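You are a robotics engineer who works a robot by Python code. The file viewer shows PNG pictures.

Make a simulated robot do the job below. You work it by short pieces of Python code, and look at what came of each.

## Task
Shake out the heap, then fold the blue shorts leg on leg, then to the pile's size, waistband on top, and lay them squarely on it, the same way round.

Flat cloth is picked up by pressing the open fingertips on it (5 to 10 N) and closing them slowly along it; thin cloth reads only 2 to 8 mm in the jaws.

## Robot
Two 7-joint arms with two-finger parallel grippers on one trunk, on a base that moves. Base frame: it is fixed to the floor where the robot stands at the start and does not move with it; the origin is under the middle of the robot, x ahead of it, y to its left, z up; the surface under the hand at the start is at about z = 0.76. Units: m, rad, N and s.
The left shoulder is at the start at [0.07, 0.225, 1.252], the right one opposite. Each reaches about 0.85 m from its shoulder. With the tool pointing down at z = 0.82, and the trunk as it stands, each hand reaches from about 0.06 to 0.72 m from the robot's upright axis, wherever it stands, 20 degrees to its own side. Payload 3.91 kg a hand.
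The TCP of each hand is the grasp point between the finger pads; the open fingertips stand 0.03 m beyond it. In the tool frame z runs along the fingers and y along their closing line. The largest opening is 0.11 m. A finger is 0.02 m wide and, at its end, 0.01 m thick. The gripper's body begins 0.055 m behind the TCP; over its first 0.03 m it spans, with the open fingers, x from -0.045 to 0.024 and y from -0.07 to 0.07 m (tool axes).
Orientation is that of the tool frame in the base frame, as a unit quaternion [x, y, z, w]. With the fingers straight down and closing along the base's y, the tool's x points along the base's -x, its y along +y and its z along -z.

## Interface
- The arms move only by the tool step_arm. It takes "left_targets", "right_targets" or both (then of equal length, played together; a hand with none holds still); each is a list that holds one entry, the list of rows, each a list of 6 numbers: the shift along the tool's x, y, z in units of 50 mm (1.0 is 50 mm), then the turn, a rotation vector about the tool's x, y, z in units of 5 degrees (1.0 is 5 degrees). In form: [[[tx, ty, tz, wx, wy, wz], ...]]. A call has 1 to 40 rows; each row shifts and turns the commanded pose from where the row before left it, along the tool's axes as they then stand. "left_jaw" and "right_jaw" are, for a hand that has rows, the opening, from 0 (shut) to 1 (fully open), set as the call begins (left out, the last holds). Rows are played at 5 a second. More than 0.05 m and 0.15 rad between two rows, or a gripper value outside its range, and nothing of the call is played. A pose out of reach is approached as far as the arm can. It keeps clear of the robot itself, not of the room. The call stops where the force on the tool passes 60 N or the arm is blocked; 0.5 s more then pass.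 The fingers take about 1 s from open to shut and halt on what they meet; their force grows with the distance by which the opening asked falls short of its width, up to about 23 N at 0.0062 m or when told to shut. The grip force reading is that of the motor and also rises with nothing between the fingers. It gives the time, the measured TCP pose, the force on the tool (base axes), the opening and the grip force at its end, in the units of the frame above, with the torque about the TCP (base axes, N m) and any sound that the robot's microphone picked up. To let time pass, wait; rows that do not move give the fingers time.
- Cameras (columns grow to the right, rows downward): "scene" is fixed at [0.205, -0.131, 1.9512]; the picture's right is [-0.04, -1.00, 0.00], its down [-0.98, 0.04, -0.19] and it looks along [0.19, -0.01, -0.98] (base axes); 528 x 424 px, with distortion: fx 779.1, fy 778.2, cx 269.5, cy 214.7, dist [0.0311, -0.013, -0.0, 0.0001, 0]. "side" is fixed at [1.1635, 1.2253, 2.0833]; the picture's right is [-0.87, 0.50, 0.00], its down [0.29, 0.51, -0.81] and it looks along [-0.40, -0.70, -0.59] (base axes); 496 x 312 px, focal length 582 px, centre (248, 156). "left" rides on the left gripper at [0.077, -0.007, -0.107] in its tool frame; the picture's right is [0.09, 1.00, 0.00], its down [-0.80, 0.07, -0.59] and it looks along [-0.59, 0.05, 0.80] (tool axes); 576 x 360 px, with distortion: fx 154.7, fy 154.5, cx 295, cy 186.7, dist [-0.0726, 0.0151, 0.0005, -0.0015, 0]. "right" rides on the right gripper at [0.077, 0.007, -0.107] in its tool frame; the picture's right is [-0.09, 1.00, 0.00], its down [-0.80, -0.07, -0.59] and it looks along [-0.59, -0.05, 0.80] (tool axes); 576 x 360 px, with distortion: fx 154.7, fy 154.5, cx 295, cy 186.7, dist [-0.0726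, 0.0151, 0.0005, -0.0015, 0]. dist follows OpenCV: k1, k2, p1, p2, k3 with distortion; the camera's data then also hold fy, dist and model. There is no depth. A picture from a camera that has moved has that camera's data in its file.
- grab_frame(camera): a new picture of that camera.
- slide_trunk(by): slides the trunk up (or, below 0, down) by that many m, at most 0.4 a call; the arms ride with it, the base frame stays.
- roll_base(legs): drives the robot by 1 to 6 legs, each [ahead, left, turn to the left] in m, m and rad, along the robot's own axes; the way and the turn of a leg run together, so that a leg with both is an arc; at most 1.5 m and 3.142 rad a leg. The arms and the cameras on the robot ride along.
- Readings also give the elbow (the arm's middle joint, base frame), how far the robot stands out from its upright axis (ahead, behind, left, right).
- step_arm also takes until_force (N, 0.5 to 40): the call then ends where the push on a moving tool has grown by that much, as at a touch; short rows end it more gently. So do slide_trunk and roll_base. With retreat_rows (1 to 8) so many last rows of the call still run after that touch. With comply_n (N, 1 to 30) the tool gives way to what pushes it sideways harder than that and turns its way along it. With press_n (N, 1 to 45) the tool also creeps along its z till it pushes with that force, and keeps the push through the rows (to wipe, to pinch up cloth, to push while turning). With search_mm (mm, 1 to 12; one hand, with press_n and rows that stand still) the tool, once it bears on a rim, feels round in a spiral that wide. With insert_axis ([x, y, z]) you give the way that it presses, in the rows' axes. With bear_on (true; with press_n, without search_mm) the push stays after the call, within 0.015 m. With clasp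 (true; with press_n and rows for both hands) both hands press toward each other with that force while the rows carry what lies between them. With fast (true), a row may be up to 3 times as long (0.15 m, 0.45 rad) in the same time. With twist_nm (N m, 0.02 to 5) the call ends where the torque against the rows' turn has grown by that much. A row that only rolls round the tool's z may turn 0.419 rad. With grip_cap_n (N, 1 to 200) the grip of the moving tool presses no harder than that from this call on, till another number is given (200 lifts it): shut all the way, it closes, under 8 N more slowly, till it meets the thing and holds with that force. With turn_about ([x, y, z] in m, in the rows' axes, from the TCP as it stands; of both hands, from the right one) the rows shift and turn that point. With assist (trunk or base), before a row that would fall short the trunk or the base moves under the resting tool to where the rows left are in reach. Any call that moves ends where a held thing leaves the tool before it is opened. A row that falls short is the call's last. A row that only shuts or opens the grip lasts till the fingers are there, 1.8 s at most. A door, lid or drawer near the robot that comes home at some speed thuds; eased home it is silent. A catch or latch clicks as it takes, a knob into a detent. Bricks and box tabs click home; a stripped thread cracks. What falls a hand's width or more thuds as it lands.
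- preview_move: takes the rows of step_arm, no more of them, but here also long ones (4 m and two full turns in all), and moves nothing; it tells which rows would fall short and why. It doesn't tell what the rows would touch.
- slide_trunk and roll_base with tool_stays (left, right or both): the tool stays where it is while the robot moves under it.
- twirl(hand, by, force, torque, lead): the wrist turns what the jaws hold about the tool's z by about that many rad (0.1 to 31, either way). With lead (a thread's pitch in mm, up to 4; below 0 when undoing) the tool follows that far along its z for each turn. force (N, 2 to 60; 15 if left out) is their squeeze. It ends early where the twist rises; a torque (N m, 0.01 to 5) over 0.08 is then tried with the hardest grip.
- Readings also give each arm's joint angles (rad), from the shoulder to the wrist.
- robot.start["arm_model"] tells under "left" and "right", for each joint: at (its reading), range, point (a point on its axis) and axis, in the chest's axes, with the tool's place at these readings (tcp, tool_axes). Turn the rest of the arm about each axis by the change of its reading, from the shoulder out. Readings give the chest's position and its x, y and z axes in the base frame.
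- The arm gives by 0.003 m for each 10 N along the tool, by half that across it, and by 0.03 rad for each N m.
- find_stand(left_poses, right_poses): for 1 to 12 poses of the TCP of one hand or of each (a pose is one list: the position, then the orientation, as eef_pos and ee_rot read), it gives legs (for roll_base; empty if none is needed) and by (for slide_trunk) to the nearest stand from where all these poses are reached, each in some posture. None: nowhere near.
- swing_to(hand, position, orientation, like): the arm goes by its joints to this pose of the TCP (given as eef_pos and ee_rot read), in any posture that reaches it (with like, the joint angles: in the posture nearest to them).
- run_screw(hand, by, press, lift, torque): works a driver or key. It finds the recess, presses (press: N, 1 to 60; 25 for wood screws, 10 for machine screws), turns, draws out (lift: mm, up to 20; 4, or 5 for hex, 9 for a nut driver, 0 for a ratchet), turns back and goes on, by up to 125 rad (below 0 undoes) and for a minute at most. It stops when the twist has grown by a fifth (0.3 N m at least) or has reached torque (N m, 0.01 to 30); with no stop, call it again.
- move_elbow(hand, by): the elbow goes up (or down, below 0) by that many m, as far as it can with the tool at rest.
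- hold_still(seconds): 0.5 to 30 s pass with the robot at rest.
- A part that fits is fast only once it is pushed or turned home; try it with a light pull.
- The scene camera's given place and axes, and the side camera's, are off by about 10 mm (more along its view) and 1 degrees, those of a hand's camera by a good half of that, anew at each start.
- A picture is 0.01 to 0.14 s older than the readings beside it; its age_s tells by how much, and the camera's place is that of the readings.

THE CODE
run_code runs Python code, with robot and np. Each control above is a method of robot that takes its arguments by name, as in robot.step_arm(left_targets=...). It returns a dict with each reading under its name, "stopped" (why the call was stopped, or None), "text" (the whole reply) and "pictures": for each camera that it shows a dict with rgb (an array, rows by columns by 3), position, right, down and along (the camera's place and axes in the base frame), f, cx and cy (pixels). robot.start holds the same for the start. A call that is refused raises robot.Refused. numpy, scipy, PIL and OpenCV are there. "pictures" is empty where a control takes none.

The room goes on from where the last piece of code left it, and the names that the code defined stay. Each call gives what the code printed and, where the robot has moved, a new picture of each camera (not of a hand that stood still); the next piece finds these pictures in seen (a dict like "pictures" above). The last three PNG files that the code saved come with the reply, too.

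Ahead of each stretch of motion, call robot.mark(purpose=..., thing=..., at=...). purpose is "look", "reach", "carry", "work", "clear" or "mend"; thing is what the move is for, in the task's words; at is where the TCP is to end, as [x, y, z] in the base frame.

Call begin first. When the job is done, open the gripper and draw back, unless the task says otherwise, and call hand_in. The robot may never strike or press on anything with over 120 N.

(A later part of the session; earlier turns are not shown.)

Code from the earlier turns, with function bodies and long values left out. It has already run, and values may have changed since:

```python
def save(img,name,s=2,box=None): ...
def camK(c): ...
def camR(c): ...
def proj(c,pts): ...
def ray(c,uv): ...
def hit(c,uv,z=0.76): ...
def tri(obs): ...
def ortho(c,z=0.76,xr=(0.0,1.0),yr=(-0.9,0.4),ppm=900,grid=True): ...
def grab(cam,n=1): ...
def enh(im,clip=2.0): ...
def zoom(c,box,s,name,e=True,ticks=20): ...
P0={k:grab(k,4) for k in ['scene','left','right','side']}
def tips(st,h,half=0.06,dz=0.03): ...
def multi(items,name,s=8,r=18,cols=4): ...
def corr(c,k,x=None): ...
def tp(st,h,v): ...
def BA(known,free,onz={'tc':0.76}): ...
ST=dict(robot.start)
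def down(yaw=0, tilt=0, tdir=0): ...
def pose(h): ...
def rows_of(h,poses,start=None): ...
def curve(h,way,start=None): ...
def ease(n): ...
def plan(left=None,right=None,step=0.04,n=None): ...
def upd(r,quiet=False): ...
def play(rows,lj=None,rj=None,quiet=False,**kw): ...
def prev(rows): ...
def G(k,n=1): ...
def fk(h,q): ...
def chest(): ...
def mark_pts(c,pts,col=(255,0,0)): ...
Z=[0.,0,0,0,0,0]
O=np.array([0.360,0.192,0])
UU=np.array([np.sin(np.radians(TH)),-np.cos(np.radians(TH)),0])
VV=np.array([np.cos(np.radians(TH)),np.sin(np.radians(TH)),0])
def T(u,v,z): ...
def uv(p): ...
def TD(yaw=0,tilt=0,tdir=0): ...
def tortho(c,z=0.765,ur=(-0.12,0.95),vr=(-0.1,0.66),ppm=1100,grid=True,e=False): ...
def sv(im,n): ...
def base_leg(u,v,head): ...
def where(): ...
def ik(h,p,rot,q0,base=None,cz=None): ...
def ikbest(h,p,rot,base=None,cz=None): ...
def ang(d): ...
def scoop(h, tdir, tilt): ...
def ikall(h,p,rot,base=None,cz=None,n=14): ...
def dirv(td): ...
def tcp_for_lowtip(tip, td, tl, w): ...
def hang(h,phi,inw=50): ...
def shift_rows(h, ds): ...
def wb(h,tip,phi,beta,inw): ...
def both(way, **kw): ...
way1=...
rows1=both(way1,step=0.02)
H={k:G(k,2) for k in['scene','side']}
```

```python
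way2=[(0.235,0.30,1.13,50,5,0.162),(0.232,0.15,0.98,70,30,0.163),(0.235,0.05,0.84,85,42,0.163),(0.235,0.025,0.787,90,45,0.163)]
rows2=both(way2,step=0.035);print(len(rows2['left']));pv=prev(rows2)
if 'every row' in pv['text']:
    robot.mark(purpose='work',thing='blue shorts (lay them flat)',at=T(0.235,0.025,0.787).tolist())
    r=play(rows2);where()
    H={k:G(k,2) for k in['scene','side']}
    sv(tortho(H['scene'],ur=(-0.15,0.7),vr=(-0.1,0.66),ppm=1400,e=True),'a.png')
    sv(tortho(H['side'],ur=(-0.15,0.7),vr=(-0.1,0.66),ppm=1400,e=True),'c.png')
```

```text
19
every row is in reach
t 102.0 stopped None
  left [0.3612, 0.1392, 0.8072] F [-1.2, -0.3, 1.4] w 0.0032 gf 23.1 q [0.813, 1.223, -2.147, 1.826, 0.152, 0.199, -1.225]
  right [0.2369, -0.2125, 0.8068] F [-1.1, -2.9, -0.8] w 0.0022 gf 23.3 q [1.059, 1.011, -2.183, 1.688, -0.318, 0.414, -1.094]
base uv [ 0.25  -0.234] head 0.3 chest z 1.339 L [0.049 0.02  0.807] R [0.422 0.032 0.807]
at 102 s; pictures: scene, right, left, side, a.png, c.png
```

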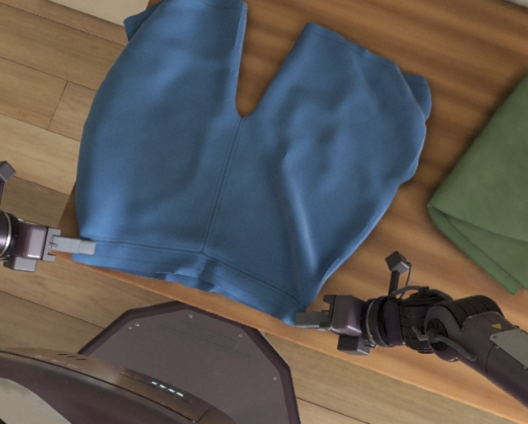

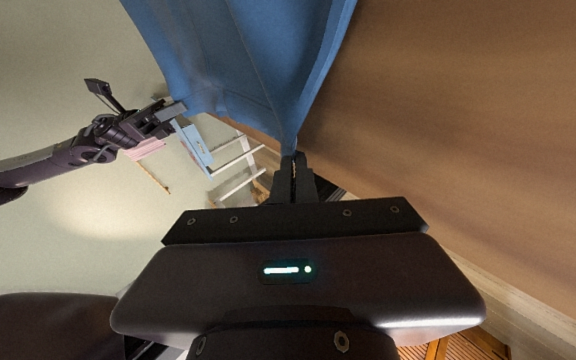

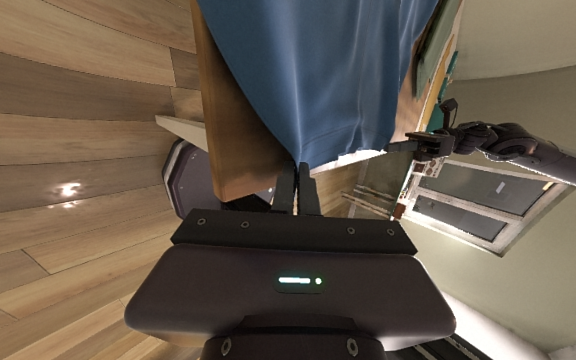

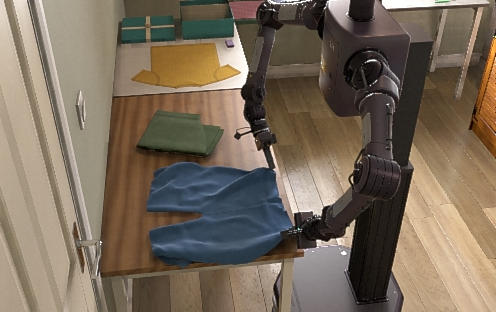

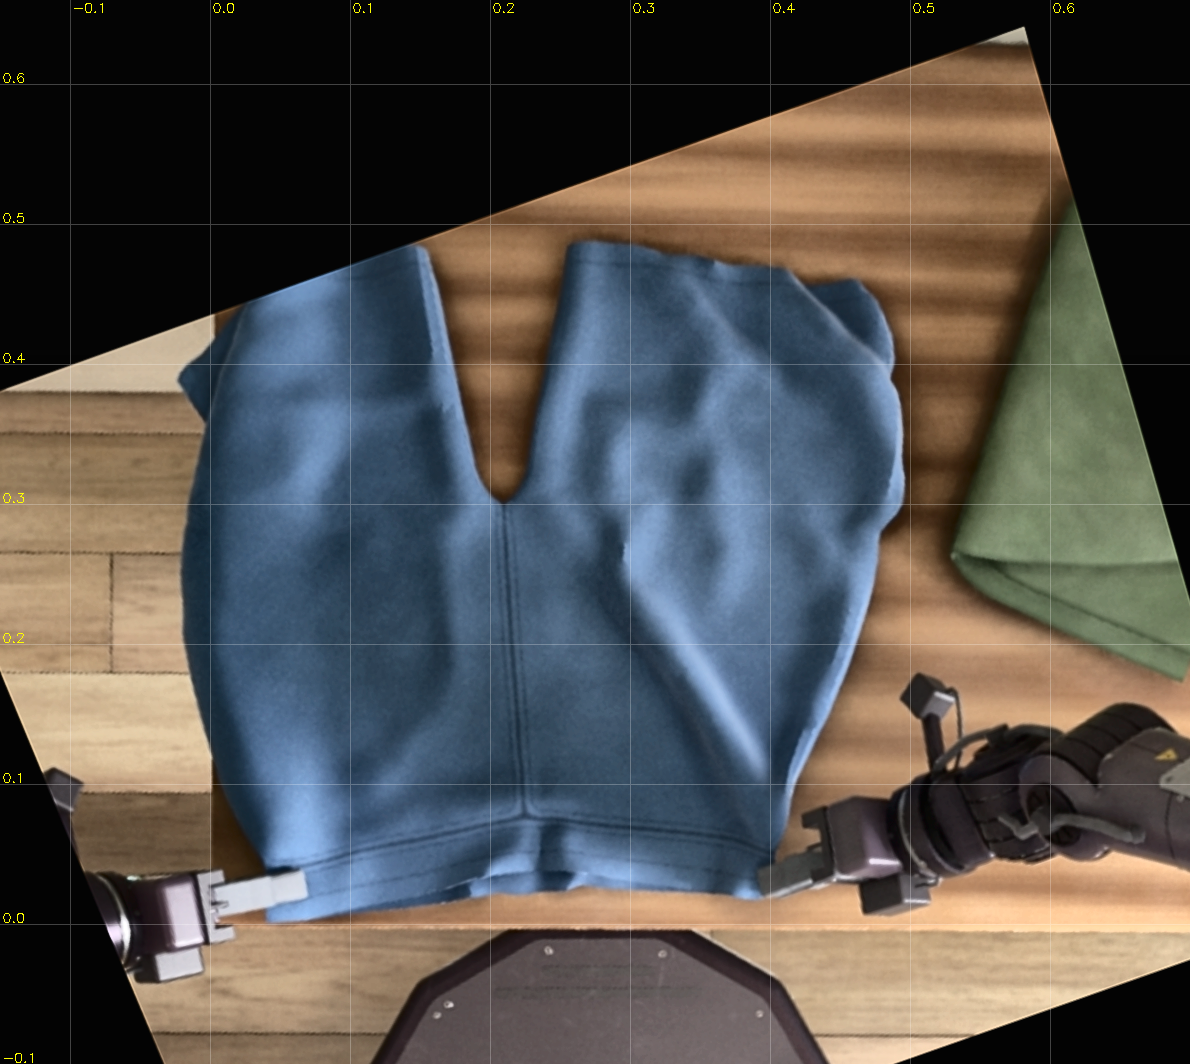

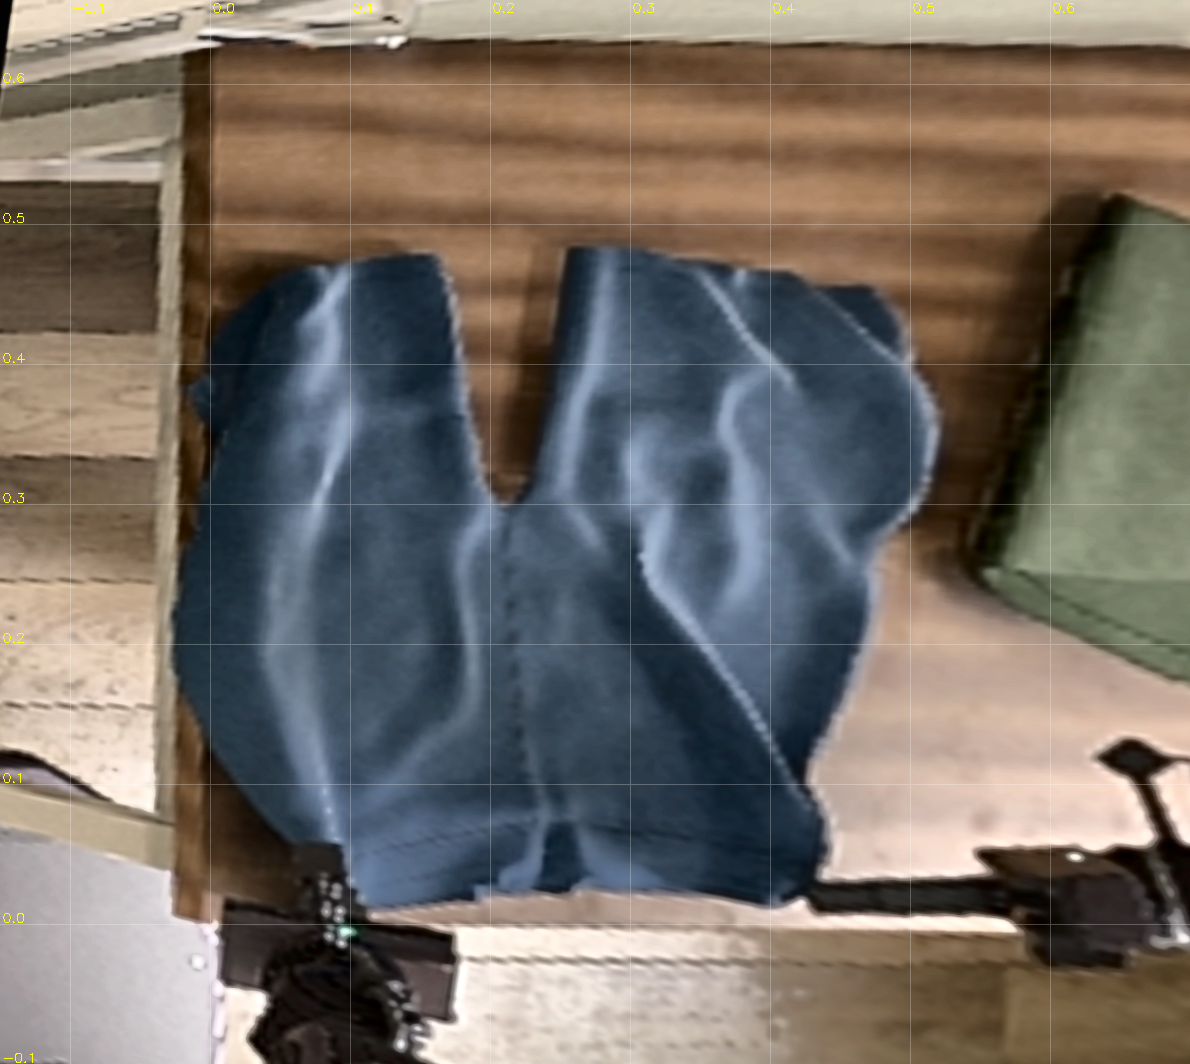

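```python
H={k:G(k,3) for k in['scene','side','left','right']}
zoom(H['scene'],(50,200,340,340),4.5,'a.png',ticks=10)
zoom(H['side'],(135,150,310,280),7,'b.png',ticks=10)
zoom(H['scene'],(270,10,450,200),6,'c.png',ticks=10)
```

```text
at 102 s; pictures: a.png, b.png, c.png
```

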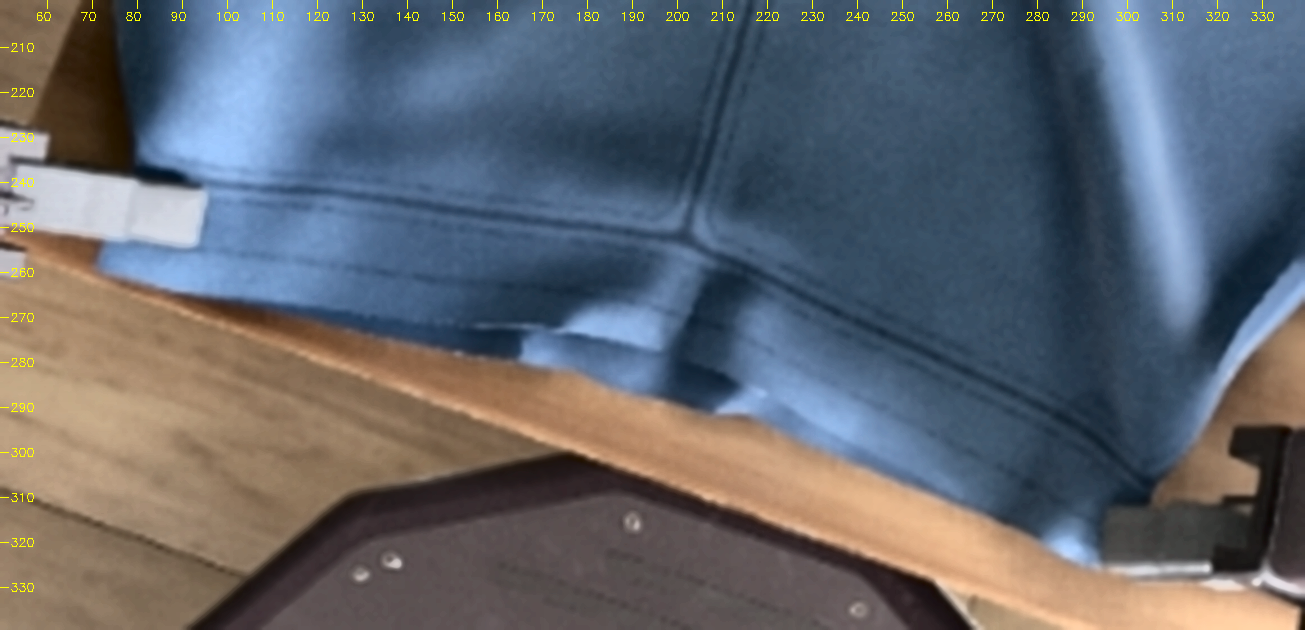

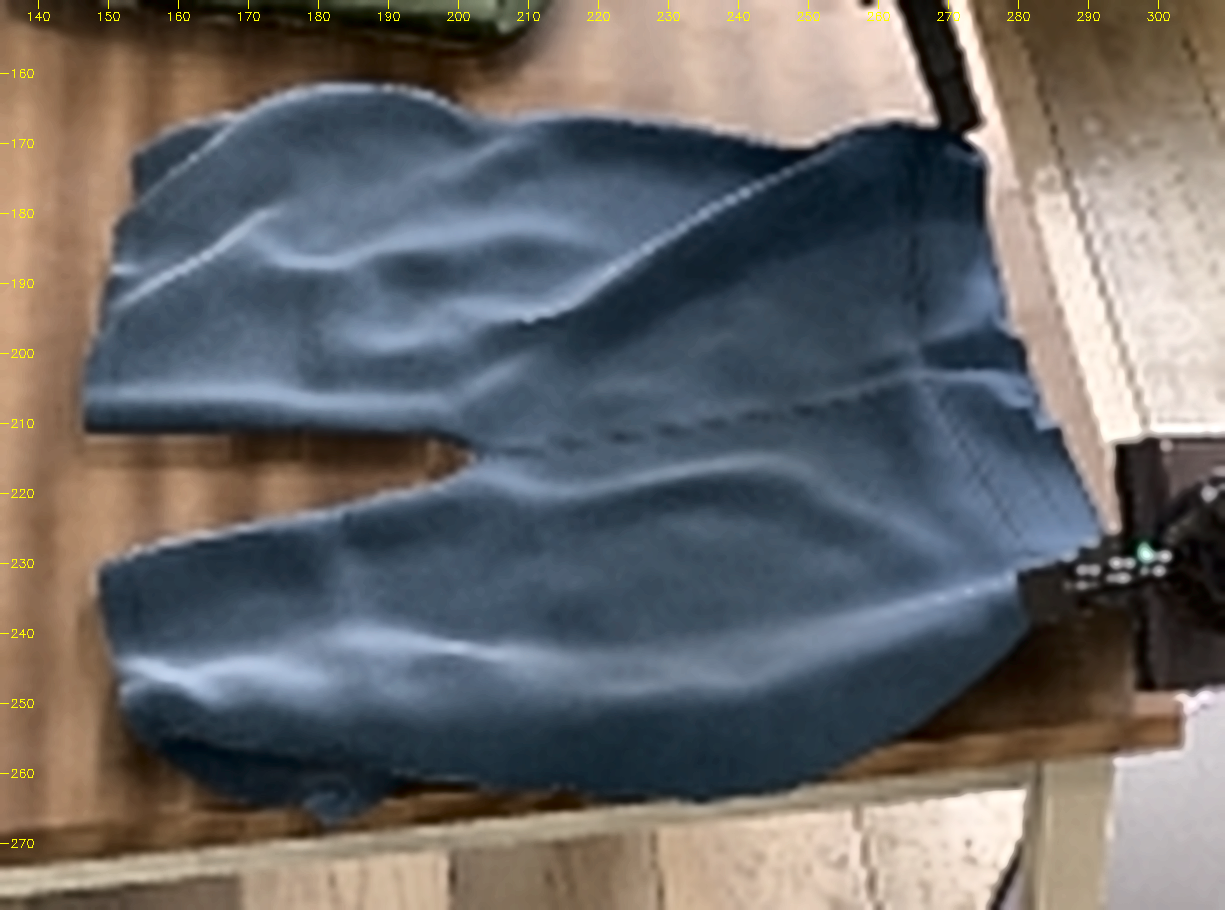

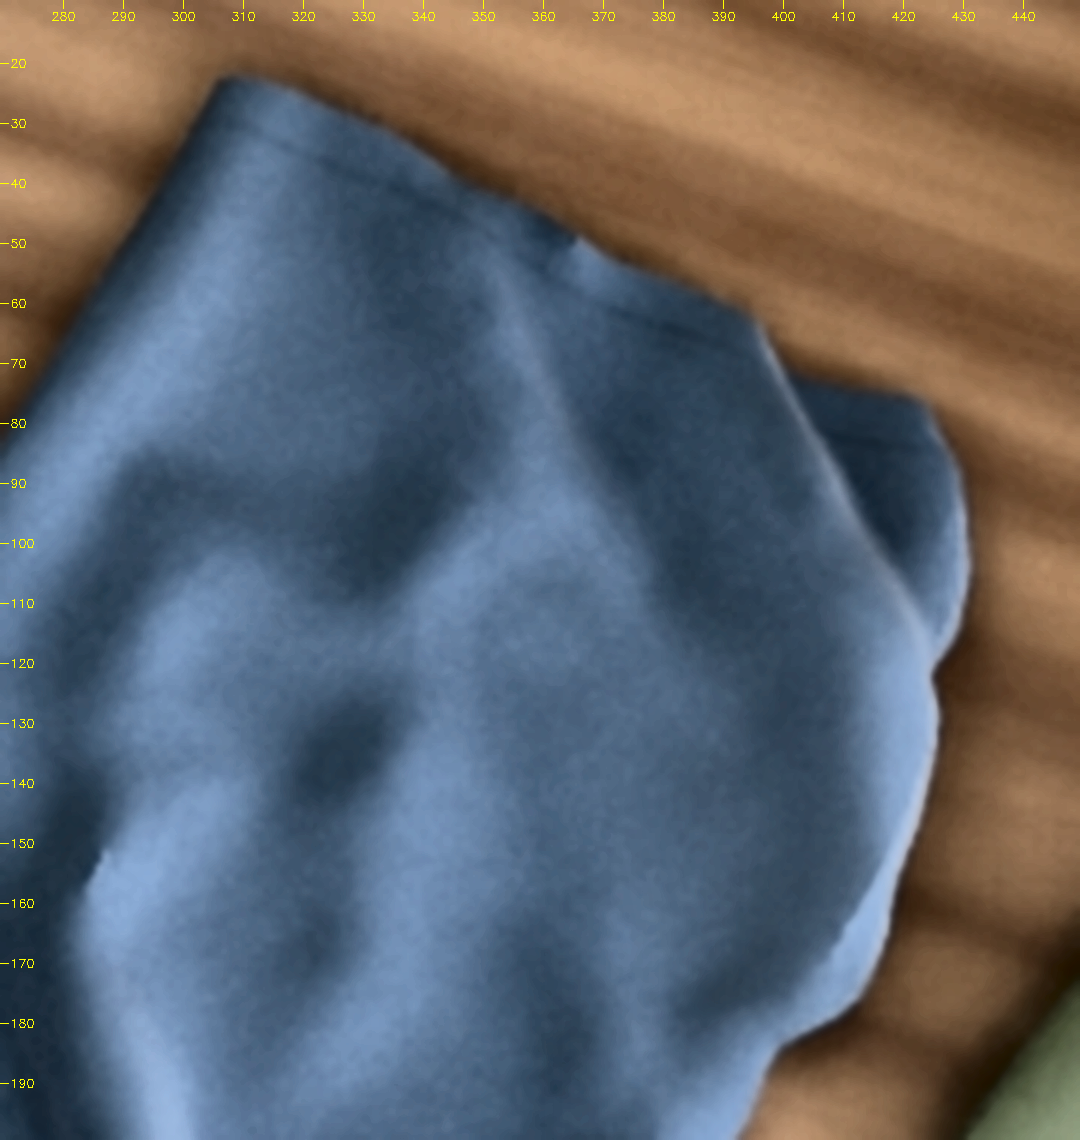

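```python
zoom(H['scene'],(70,0,190,110),9,'a.png',ticks=10)
zoom(H['side'],(140,225,230,280),14,'b.png',ticks=10)
sc,sd=H['scene'],H['side']
for n,o in {'Lhem':[(sc,(124,20)),(sd,(182,267))],'Rhem':[(sc,(423,76)),(sd,(153.5,172))],'Rin':[(sc,(305.5,22.5)),(sd,(146.5,211))],'Lin':[(sc,(247,3)),(sd,(148.5,231))],'Rbump':[(sc,(413,175)),(sd,(194,163))],'crotch':[(sc,(243,118)),(sd,(203,215))],'wbj':[(sc,(202,252)),(sd,(265,203))]}.items():
    p,e=tri(o);print(n,uv(p).round(3),[x.tolist() for x in e])
qL,qR=np.array(ST['left_joint angles']),np.array(ST['right_joint angles'])
def chk(h,tip,rot,base,cz,n=8):
    p=T(*tip)-rot.apply([0,0,0.03]);e,mg,q,el=ikall(h,p,rot,base=base,cz=cz,n=n);return 'e%.3f m%.2f %s el %s'%(e,-mg,q.round(1).tolist(),uv(el).round(2).tolist())
for cz in(1.15,1.24):
  for b in((-0.05,-0.26,15),(0.05,-0.26,20),(0.0,-0.26,0)):
    print(cz,b,'L',chk('left',(0.072,0.025,0.787),pose('left')[1],b,cz))
    for td in(-50,-80):
        print('   R',td,chk('right',(0.0,0.39,0.77),TD(td+90,40,td),b,cz))
```

```text
Lhem [-0.021  0.384  0.773] [[-1.1, 1.7], [-1.0, -0.3]]
Rhem [0.459 0.456 0.775] [[-0.5, 0.7], [-0.3, -0.1]]
Rin [0.254 0.483 0.768] [[0.1, -0.1], [0.1, 0.0]]
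Lin [0.155 0.48  0.77 ] [[-0.6, 1.0], [-0.5, -0.2]]
Rbump [0.494 0.302 0.771] [[0.8, -1.1], [0.5, 0.2]]
crotch [0.212 0.298 0.763] [[-0.7, 1.1], [-0.6, -0.2]]
wbj [0.227 0.08  0.775] [[0.9, -1.4], [0.7, 0.1]]
1.15 (-0.05, -0.26, 15) L e0.000 m0.73 [1.1, 0.3, -1.8, 2.1, -0.5, -0.5, -0.5] el [-0.43, -0.03, 1.0]
   R -50 e0.000 m0.24 [0.7, 0.3, -1.0, 1.3, 0.4, -1.8, -0.1] el [0.17, 0.08, 0.94]
   R -80 e0.000 m0.10 [1.1, -0.3, -0.7, 0.1, 1.3, -1.5, -0.7] el [-0.02, 0.09, 1.03]
1.15 (0.05, -0.26, 20) L e0.000 m0.88 [1.0, 0.6, -1.7, 2.2, -0.6, -0.4, -0.7] el [-0.41, -0.12, 1.01]
   R -50 e0.000 m0.21 [0.8, 0.2, -0.9, 1.1, 0.1, -1.8, 0.2] el [0.19, 0.1, 0.95]
   R -80 e0.000 m0.23 [1.1, -0.1, -0.6, 0.3, -0.6, -1.8, 1.1] el [0.09, 0.12, 1.04]
1.15 (0.0, -0.26, 0) L e0.000 m1.01 [0.8, 0.8, -1.6, 2.3, -0.4, -0.6, -0.8] el [-0.43, -0.03, 0.99]
   R -50 e0.000 m0.21 [0.9, -0.2, -1.0, 0.8, -0.1, -1.6, 0.2] el [0.15, 0.05, 0.98]
   R -80 e0.040 m0.10 [1.0, -0.3, -0.9, 0.6, -0.1, -1.7, 0.6] el [0.12, 0.06, 1.01]
1.24 (-0.05, -0.26, 15) L e0.000 m0.77 [0.5, 0.4, -1.5, 1.8, -0.5, -0.6, -1.2] el [-0.41, -0.14, 0.99]
   R -50 e0.000 m0.52 [0.6, 0.1, -1.0, 0.9, 0.9, -1.5, -0.5] el [0.12, 0.06, 1.01]
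   R -80 e0.000 m0.37 [0.9, -0.0, -0.8, 0.5, -0.0, -1.6, 0.6] el [0.06, 0.09, 1.06]
1.24 (0.05, -0.26, 20) L e0.000 m0.89 [0.8, 0.6, -1.7, 1.9, -0.5, -0.3, -1.0] el [-0.39, -0.15, 1.05]
   R -50 e0.000 m0.45 [0.8, 0.1, -0.9, 0.8, -0.3, -1.6, 0.6] el [0.17, 0.1, 1.04]
   R -80 e0.016 m0.17 [1.0, -0.2, -0.8, 0.1, 0.0, -1.5, 0.7] el [0.07, 0.1, 1.11]
1.24 (0.0, -0.26, 0) L e0.000 m1.16 [0.4, 0.8, -1.4, 2.1, -0.3, -0.5, -1.2] el [-0.42, -0.1, 1.03]
   R -50 e0.008 m0.10 [0.9, -0.3, -1.1, 0.4, -0.1, -1.3, 0.3] el [0.12, 0.04, 1.08]
   R -80 e0.061 m0.10 [0.9, -0.3, -1.0, 0.4, -0.1, -1.5, 0.7] el [0.12, 0.04, 1.08]
at 102 s; pictures: a.png, b.png
```

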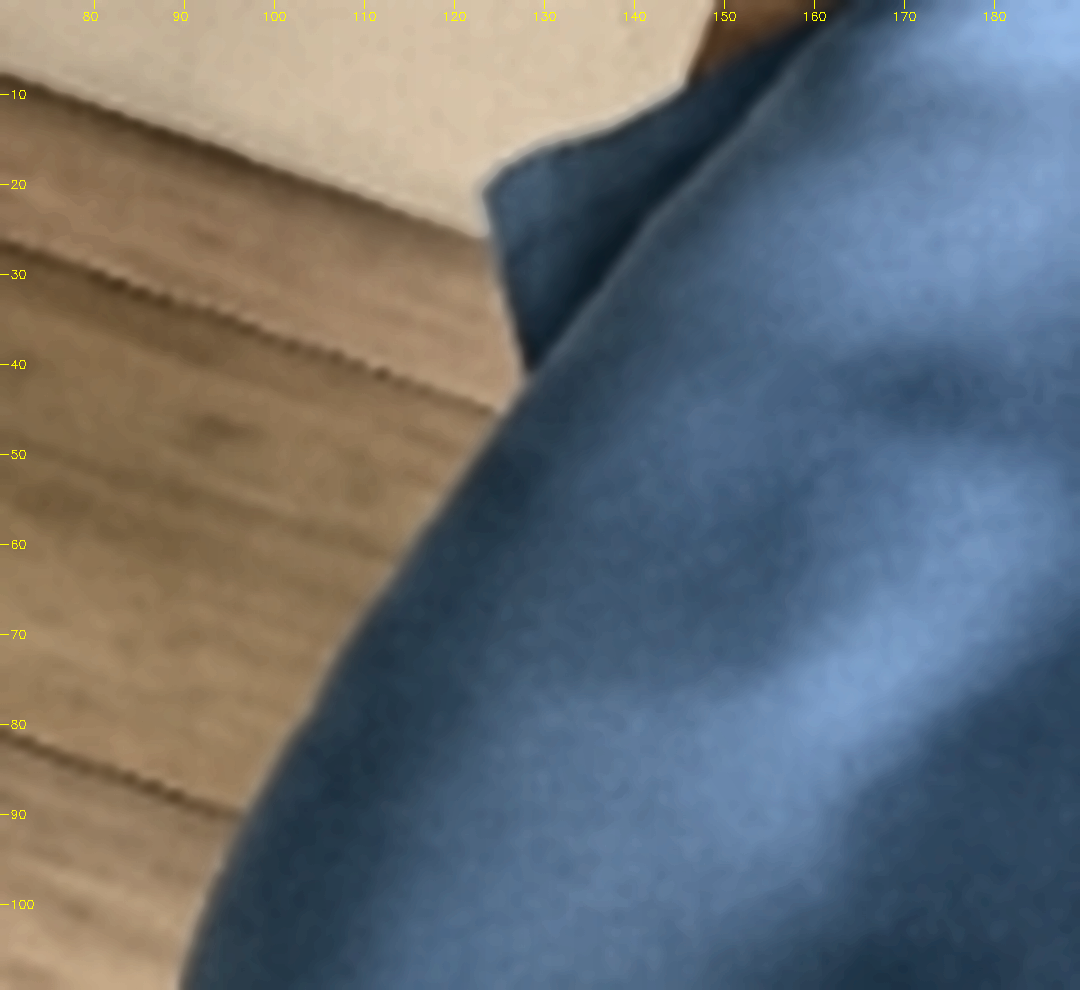

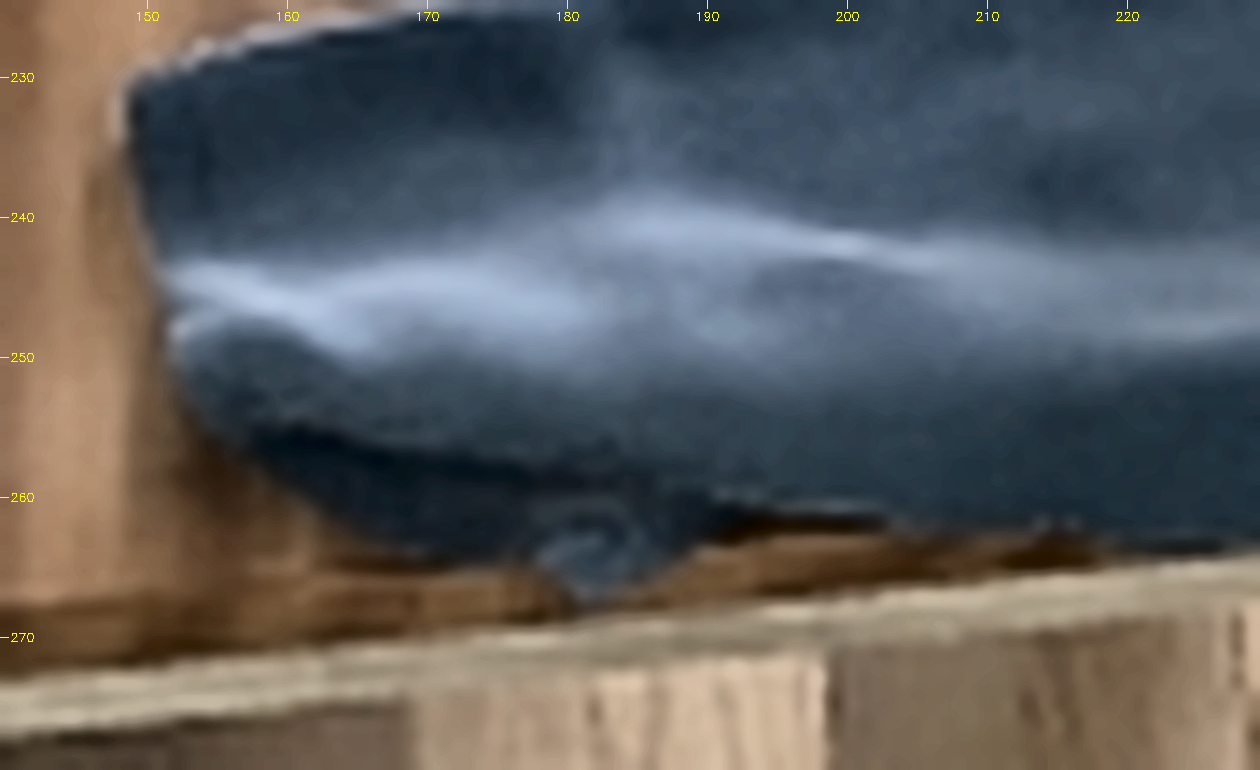

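```python
robot.mark(purpose='work',thing='blue shorts (straighten the waistband)',at=T(0.437,0.035,0.803).tolist())
r=play({'right':shift_rows('right',[(0.004,0.001,-0.001)]*4)},until_force=5)
robot.mark(purpose='clear',thing='blue shorts (right end of the waistband)',at=T(0.48,0.05,0.85).tolist())
play({'right':[Z]},rj=0.18,quiet=True)
p,rt=pose('right')
rows=plan(right=[(p+0.035*UU+[0,0,0.015],rt),(T(0.52,0.14,0.93),TD(150,25,80)),(T(0.485,0.40,1.00),TD(80,25,20))])
pv=prev(rows)
if 'every row' in pv['text']:
    robot.mark(purpose='reach',thing='blue shorts (right hem corner)',at=T(0.485,0.40,0.87).tolist())
    r=play(rows)
    H1={k:G(k,2) for k in['scene','side']}
    r=upd(robot.slide_trunk(by=-0.13,tool_stays='left'));where()
    H={k:G(k,2) for k in['scene','side','right']}
    zoom(H['right'],(160,30,420,220),5,'a.png',ticks=10)
    sv(tortho(H1['side'],ur=(-0.15,0.7),vr=(-0.1,0.66),ppm=1400,e=True),'c.png')
```

```text
t 103.5 stopped None
  left [0.3612, 0.1392, 0.8073] F [-1.2, -0.2, 1.5] w 0.0032 gf 22.9 q [0.813, 1.223, -2.147, 1.827, 0.15, 0.199, -1.225]
  right [0.2356, -0.2287, 0.8029] F [1.1, -0.7, -1.2] w 0.0022 gf 22.7 q [1.059, 1.019, -2.187, 1.649, -0.325, 0.457, -1.115]
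every row is in reach
t 108.8 stopped None
  left [0.3609, 0.1394, 0.8074] F [-0.5, -1.2, 2.0] w 0.0032 gf 23.1 q [0.817, 1.229, -2.147, 1.834, 0.15, 0.197, -1.229]
  right [0.5568, -0.404, 1.0001] F [-1.4, -1.3, -3.0] w 0.0202 gf 0.1 q [1.466, 0.801, -1.724, 1.408, -0.911, -0.147, 0.749]
t 111.4 stopped None
  left [0.3613, 0.1393, 0.808] F [0.3, -0.8, 2.1] w 0.0032 gf 22.9 q [1.011, 1.644, -2.033, 2.264, -0.208, 0.145, -1.25]
  right [0.5573, -0.4042, 0.8703] F [-1.0, -2.0, -2.7] w 0.0202 gf 0.1 q [1.461, 0.798, -1.719, 1.401, -0.913, -0.148, 0.742]
base uv [ 0.25  -0.234] head 0.3 chest z 1.208 L [0.049 0.02  0.808] R [0.484 0.4   0.87 ]
at 112 s; pictures: scene, right, side, a.png, c.png
```

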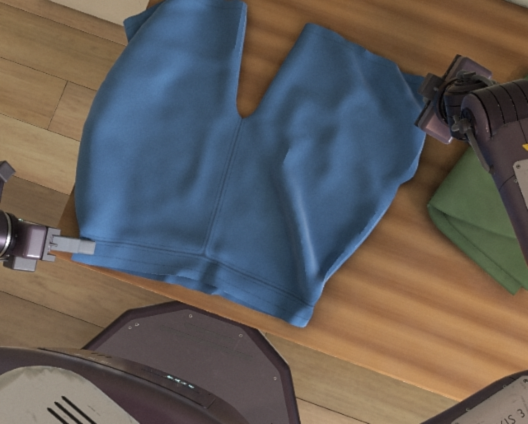

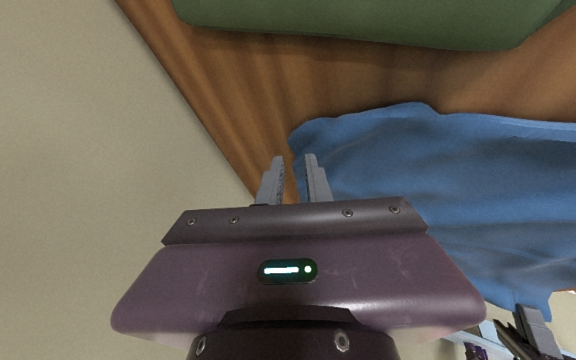

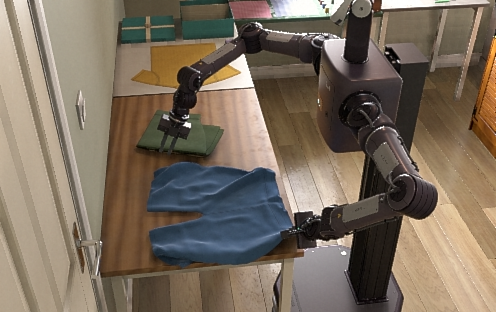

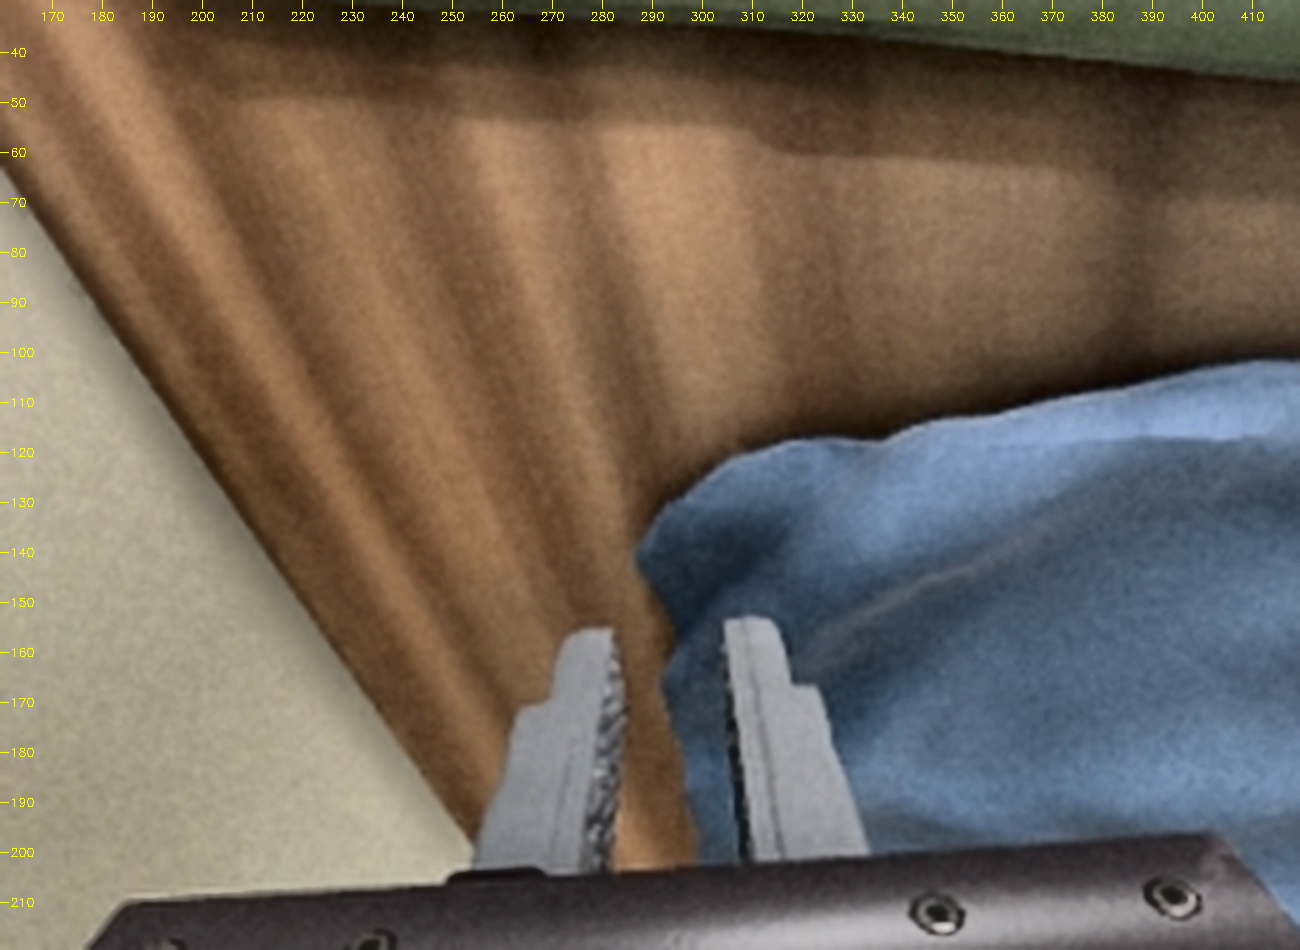

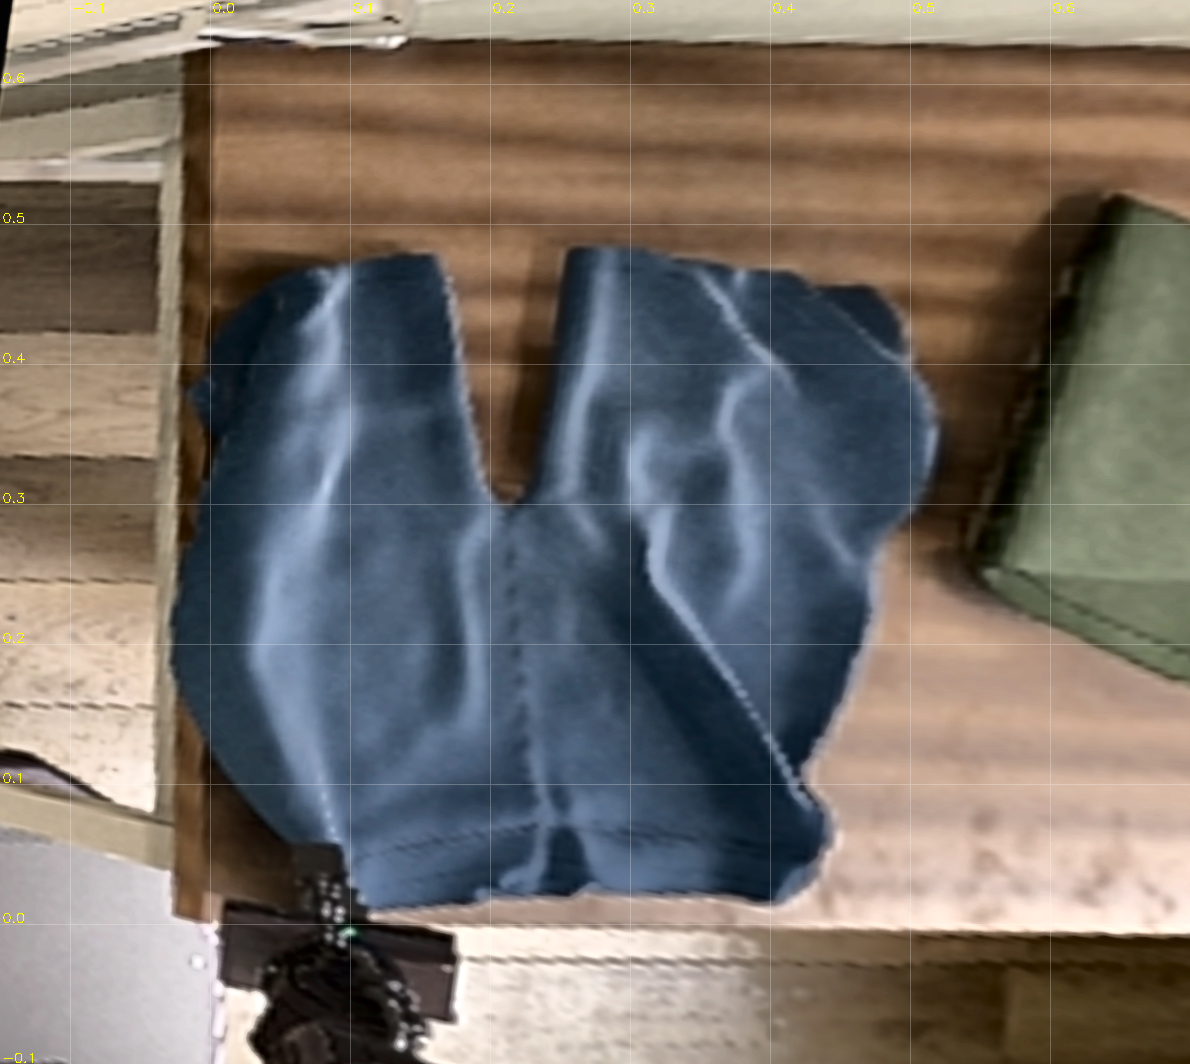

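```python
def at_tip(tip,rot): return T(*tip)-rot.apply([0,0,0.03]),rot
rs=TD(70,18,10)
rows=plan(right=[at_tip((0.41,0.425,0.815),rs),at_tip((0.398,0.425,0.782),rs)],step=0.03)
pv=prev(rows)
if 'every row' in pv['text']:
    robot.mark(purpose='work',thing='blue shorts (smooth out the right hem corner)',at=at_tip((0.398,0.425,0.768),rs)[0].tolist())
    play(rows,rj=0.0)
    r=play({'right':shift_rows('right',[(0,0,-0.003)]*8)},until_force=5)
    print(uv(tp(ST,'right',[0,0,0.03])).round(4),[l for l in r['text'].split('\n') if 'stop' in l or 'touch' in l])
    H={k:G(k,1) for k in['scene','side','right']}
    zoom(H['right'],(160,30,420,220),5,'a.png',ticks=10)
```

```text
every row is in reach
t 113.3 stopped None
  left [0.3614, 0.1397, 0.8072] F [-0.2, -0.7, 1.7] w 0.0032 gf 22.8 q [1.009, 1.642, -2.035, 2.262, -0.206, 0.145, -1.25]
  right [0.6026, -0.3308, 0.8105] F [0.1, -2.7, -1.7] w 0.0 gf 17.3 q [1.358, 0.426, -1.702, 1.066, -1.0, -0.209, 0.96]
t 115.4 stopped stopped in row 8 (right hand): the force on the tool changed by as much as was asked; the commanded pose now lies on the row's line, as far along as the tool got
  left [0.3615, 0.1397, 0.8072] F [-1.2, -0.2, 2.4] w 0.0032 gf 24.0 q [1.011, 1.642, -2.035, 2.262, -0.206, 0.145, -1.25]
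  right [0.6025, -0.3321, 0.7942] F [-2.0, -1.6, 0.7] w 0.0 gf 17.2 q [1.328, 0.412, -1.707, 1.03, -0.967, -0.209, 0.937]
[0.3989 0.4253 0.7657] ["stopped in row 8 (right hand): the force on the tool changed by as much as was asked; the commanded pose now lies on the row's line, as far along as the tool got"]
at 115 s; pictures: scene, right, side, a.png
```

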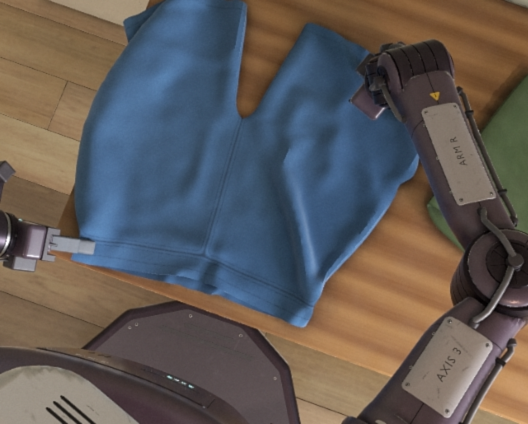

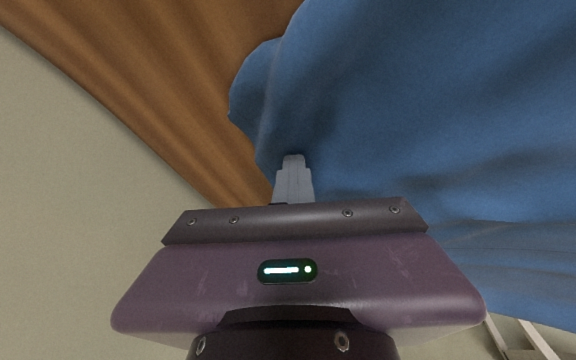

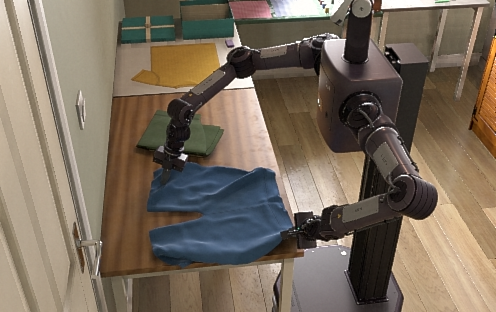

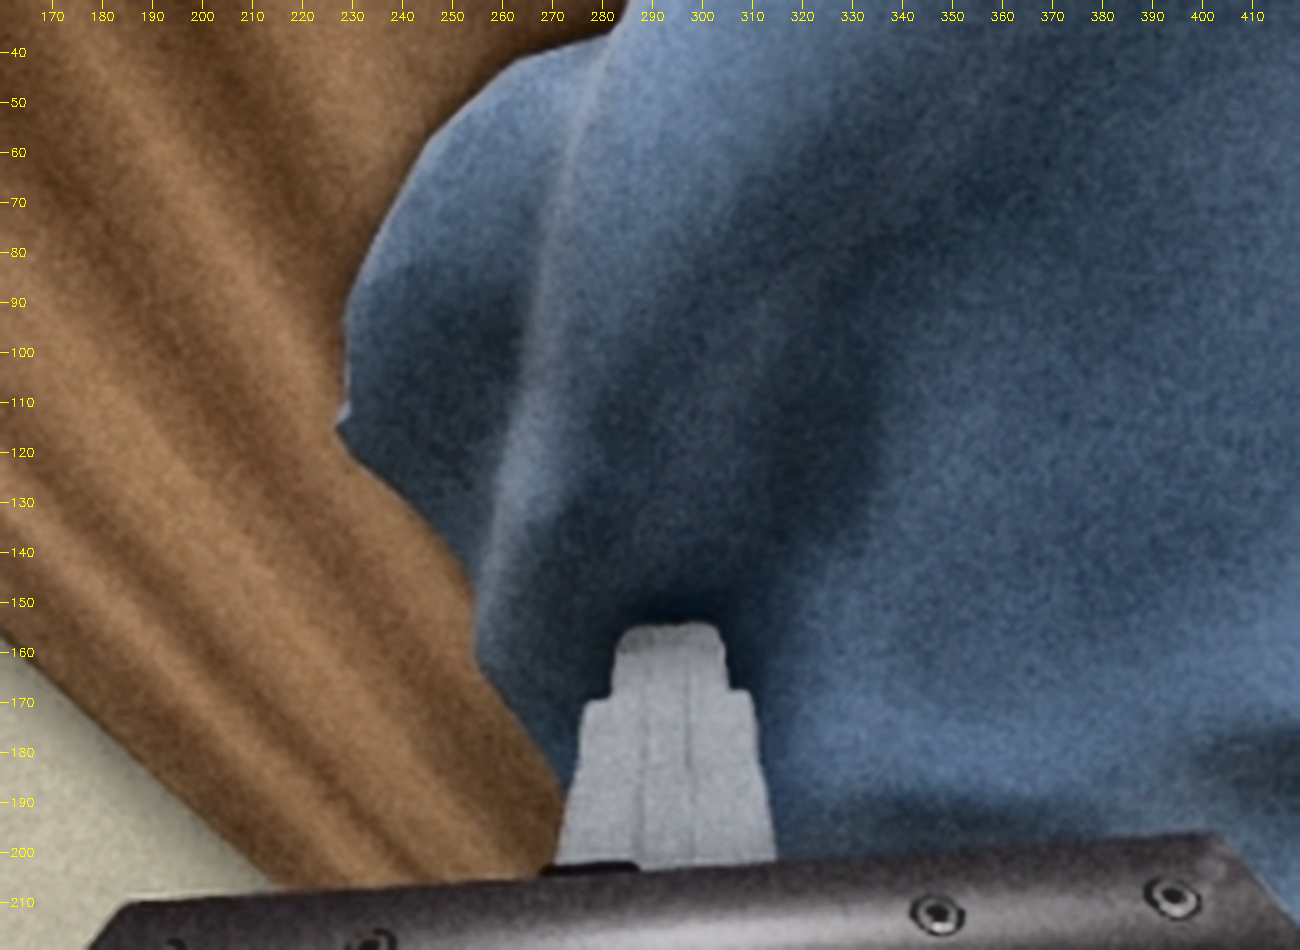

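```python
r=play({'right':shift_rows('right',[(0,0,-0.001)]+[(-0.0095,-0.004,0)]*6)});where()
H={k:G(k,2) for k in['scene','side','right']}
zoom(H['right'],(160,10,420,220),5,'a.png',ticks=10)
zoom(H['side'],(135,145,235,225),11,'b.png',ticks=10)
```

```text
t 117.2 stopped None
  left [0.3613, 0.1398, 0.8072] F [-1.1, -0.1, 2.4] w 0.0032 gf 23.0 q [1.011, 1.642, -2.035, 2.262, -0.206, 0.145, -1.25]
  right [0.6001, -0.27, 0.7941] F [-1.0, -4.0, 4.0] w 0.0 gf 17.4 q [1.307, 0.342, -1.679, 1.101, -1.011, -0.305, 1.051]
base uv [ 0.25  -0.234] head 0.3 chest z 1.208 L [0.048 0.02  0.807] R [0.343 0.391 0.794]
at 117 s; pictures: scene, right, side, a.png, b.png
```

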